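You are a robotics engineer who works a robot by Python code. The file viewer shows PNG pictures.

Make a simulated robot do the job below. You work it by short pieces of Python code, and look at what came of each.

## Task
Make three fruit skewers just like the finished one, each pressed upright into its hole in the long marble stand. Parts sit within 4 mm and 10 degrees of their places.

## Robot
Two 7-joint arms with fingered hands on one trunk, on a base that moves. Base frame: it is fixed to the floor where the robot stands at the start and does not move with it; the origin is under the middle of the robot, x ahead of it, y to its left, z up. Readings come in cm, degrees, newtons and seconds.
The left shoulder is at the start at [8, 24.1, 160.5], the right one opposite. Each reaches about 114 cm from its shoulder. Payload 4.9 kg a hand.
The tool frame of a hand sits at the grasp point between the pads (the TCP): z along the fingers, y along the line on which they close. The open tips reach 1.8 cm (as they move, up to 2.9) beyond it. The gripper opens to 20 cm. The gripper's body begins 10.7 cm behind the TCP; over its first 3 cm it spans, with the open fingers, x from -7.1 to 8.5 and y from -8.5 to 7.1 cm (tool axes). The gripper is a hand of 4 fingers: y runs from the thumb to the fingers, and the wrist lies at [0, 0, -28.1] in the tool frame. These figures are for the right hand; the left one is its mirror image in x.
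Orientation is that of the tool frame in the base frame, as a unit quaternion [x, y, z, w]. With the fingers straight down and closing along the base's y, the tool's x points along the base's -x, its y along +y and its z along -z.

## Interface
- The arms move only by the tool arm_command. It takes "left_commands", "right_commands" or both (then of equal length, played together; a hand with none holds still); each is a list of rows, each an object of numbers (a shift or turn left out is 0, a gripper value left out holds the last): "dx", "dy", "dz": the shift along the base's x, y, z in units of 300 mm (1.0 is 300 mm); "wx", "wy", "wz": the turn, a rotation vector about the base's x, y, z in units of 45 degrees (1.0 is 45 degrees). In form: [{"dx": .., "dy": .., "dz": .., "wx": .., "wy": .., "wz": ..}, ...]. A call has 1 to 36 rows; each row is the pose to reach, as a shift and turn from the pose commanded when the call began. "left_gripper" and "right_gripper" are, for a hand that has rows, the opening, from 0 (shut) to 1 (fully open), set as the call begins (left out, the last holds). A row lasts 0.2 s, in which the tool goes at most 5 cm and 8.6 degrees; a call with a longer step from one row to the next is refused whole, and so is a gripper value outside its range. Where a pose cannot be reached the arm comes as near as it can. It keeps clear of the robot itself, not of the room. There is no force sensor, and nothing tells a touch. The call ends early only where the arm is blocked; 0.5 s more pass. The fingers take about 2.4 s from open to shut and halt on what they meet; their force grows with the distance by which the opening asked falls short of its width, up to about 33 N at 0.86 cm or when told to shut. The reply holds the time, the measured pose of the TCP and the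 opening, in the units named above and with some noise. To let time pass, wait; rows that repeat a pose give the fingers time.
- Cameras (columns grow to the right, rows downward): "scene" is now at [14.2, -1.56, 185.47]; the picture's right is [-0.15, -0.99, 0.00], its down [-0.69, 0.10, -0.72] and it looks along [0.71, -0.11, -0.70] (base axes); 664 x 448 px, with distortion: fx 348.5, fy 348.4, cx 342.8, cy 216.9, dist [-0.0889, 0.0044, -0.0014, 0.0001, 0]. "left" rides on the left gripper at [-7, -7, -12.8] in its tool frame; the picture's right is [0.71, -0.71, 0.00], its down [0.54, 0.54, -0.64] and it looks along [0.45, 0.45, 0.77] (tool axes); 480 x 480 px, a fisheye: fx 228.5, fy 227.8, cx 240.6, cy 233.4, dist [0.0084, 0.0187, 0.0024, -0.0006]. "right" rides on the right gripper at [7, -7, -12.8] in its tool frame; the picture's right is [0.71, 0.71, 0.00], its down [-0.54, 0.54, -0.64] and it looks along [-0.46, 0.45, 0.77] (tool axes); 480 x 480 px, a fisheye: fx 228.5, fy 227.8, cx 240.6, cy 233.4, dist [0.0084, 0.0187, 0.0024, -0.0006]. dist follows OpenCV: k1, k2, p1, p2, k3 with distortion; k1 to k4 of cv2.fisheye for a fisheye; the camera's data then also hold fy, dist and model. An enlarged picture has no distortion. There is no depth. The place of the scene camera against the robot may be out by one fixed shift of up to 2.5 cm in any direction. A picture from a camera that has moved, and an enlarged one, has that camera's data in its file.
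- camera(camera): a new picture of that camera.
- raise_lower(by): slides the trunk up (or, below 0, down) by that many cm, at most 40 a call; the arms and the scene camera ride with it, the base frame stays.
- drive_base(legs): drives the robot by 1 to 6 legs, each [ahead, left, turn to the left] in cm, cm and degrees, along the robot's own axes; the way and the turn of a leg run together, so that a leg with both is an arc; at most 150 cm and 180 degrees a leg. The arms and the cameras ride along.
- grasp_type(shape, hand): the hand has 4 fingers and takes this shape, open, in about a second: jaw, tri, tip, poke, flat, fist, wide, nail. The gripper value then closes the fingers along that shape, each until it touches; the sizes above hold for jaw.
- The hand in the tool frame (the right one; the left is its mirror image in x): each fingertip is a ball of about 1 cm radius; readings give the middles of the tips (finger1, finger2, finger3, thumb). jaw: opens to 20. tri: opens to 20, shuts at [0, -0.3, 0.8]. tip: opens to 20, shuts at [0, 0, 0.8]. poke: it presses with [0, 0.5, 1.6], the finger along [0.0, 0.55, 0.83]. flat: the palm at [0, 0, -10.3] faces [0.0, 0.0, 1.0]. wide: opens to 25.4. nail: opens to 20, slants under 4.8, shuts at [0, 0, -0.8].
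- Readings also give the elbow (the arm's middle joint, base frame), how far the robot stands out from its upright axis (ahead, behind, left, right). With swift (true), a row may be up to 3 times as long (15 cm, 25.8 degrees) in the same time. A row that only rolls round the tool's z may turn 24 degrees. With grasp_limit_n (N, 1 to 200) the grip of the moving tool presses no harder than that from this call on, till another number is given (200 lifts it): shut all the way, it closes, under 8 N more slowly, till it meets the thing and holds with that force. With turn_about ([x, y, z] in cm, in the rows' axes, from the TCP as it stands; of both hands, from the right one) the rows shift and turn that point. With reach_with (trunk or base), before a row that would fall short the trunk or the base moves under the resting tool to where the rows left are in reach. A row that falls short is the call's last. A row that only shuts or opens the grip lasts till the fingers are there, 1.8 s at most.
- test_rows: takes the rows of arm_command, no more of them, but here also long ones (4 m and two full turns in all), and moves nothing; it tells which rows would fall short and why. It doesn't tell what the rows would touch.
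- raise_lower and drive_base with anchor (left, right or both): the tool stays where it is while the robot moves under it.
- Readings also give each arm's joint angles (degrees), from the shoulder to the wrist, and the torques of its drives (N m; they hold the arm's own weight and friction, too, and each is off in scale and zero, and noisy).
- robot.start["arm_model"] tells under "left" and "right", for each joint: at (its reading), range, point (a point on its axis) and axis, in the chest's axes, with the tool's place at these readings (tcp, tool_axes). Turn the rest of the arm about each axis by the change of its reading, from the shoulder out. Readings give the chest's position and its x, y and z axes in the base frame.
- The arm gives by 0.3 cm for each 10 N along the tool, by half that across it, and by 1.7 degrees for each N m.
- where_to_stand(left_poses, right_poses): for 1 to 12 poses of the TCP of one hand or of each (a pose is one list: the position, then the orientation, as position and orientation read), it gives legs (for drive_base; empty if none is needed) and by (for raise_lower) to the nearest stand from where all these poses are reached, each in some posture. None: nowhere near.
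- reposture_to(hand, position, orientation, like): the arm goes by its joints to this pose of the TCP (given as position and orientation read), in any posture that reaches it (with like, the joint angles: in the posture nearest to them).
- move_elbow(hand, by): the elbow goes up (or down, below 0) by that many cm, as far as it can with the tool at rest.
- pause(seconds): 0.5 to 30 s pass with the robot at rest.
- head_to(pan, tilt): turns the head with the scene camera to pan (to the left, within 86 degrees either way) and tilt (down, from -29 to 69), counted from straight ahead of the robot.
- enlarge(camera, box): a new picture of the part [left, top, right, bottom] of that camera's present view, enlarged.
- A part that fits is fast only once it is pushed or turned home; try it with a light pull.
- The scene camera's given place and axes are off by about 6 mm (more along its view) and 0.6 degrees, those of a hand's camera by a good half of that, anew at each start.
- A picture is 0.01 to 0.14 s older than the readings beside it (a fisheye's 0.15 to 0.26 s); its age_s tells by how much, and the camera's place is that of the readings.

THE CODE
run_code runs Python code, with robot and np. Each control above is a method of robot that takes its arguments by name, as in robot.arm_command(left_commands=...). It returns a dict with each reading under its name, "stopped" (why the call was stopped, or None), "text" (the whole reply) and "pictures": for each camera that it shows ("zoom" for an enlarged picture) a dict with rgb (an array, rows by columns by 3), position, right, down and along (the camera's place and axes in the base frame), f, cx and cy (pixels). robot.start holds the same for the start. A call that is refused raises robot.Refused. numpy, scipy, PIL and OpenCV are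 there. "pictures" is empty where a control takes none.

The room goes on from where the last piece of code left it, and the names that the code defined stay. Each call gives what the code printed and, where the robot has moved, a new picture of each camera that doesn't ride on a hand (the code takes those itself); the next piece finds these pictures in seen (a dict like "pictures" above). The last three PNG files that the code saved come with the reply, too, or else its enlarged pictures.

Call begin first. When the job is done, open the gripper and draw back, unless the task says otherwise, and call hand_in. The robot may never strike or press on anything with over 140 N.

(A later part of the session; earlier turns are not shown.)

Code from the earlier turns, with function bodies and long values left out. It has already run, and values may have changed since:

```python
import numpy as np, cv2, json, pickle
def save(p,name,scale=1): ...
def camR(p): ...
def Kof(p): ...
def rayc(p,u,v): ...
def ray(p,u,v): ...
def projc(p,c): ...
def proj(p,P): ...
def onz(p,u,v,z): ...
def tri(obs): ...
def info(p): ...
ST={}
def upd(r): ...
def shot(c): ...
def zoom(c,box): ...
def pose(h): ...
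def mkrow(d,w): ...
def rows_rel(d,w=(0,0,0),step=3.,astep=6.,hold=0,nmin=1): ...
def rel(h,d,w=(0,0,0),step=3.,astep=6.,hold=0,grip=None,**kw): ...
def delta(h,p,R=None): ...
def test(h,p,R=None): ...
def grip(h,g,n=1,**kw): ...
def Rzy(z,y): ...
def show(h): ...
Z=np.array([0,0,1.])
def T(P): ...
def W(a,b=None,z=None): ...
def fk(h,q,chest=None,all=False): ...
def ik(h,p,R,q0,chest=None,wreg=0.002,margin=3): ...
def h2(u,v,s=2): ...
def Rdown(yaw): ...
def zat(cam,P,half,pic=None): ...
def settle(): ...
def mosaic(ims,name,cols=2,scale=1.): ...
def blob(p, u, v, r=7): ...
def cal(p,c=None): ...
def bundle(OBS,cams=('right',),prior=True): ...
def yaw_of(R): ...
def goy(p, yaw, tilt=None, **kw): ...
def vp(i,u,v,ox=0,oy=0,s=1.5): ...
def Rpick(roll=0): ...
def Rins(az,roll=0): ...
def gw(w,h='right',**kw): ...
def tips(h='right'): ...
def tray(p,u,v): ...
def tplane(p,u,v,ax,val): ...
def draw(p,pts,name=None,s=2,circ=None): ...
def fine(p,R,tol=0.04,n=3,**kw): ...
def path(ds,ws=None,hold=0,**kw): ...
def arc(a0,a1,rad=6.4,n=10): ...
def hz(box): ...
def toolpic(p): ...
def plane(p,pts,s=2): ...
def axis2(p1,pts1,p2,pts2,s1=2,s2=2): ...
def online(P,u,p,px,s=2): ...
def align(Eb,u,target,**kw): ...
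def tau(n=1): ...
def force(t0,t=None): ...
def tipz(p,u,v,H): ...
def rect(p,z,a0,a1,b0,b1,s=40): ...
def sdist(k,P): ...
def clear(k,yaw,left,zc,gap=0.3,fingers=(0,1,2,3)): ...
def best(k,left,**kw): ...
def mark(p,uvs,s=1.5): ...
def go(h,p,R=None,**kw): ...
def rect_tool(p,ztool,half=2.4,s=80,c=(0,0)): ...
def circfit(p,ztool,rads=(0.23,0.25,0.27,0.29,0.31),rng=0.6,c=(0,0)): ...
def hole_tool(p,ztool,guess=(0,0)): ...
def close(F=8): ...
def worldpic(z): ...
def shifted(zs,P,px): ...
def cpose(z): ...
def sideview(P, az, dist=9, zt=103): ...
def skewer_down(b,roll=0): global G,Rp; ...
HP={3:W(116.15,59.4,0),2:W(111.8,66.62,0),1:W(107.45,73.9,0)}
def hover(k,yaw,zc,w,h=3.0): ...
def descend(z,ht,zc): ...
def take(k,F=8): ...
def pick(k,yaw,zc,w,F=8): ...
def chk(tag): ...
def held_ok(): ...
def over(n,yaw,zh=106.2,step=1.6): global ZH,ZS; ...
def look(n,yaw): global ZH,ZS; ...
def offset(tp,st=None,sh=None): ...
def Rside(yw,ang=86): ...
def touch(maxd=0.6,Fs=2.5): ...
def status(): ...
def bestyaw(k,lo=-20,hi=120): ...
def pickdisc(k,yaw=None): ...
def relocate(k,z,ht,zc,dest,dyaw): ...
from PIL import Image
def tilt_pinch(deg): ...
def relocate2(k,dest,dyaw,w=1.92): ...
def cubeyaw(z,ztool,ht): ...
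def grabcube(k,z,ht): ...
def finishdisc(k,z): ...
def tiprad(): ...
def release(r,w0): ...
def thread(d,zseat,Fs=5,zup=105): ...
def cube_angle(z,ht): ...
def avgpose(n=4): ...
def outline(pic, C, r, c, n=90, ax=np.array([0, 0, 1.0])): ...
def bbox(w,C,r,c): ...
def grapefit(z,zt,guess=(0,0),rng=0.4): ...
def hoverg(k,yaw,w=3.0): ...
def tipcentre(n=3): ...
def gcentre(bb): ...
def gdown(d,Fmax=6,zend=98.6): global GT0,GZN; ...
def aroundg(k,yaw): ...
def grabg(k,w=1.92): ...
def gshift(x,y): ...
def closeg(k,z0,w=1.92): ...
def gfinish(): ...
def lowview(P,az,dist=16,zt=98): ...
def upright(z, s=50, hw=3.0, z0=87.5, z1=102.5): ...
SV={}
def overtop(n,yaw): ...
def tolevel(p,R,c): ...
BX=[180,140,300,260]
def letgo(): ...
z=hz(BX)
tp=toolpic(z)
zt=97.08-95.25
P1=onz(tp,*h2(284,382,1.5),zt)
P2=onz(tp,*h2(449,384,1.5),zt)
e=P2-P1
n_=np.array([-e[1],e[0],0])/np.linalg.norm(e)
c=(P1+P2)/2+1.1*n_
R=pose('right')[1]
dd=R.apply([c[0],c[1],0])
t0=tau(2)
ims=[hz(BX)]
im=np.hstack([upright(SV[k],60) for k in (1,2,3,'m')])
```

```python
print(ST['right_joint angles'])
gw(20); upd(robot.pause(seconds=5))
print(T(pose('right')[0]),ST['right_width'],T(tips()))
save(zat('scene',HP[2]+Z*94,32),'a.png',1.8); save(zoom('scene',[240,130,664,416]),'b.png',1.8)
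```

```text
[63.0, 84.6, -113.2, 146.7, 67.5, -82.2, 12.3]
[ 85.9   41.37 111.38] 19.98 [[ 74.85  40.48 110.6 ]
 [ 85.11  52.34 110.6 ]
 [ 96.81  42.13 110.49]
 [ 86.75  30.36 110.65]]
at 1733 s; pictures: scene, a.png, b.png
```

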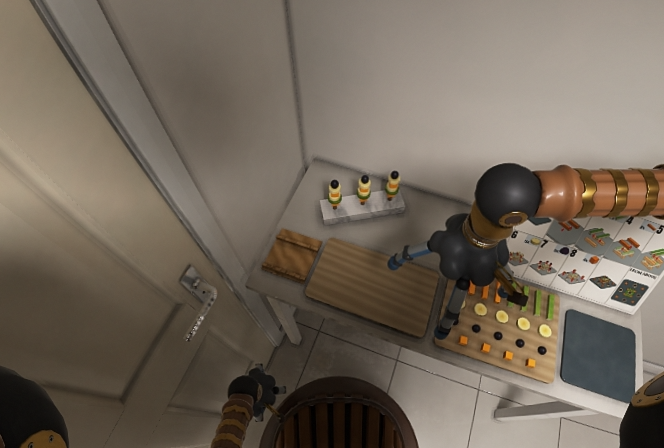

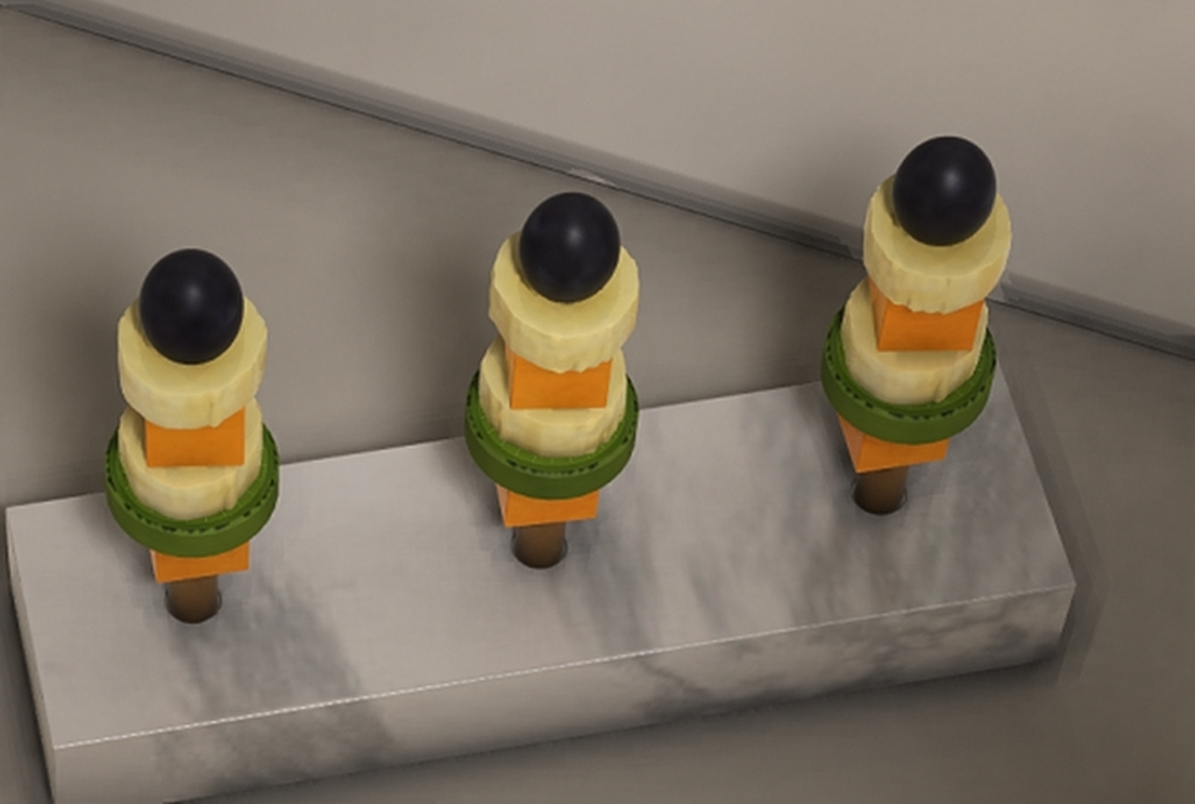

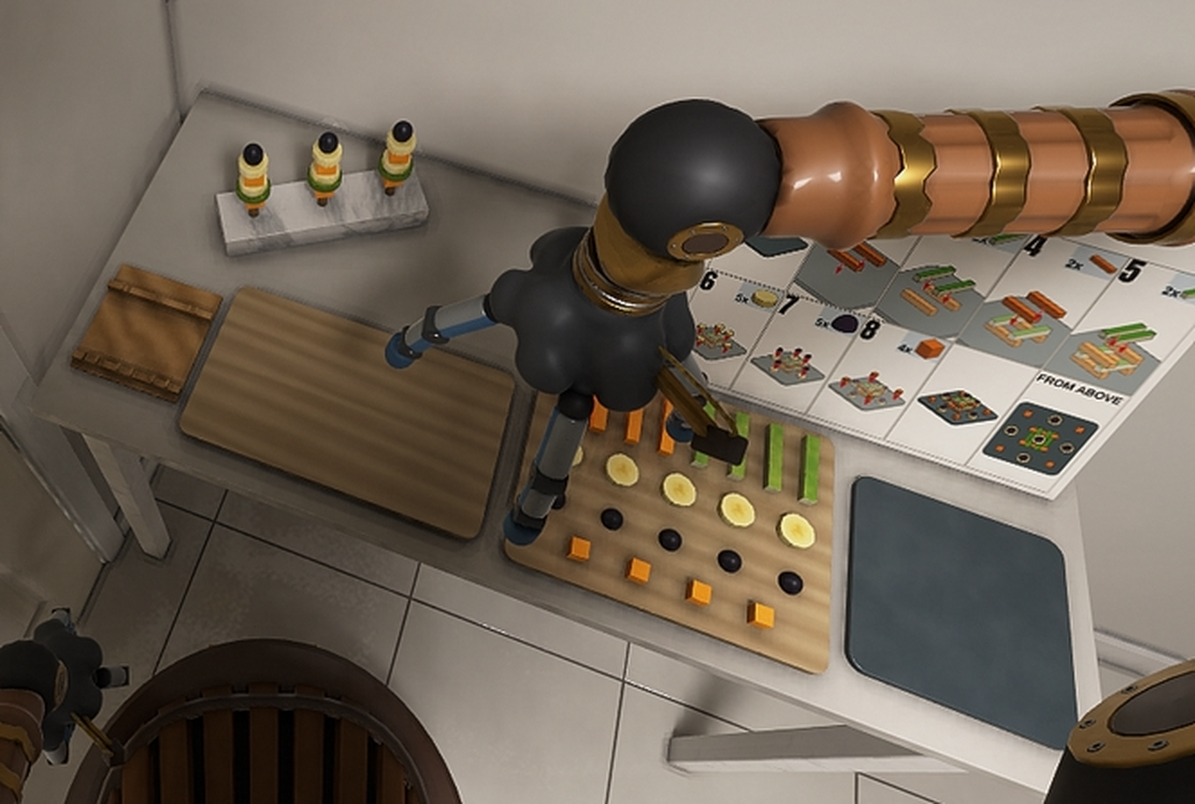

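Request:
hand_in()

```text
Handed in.
```

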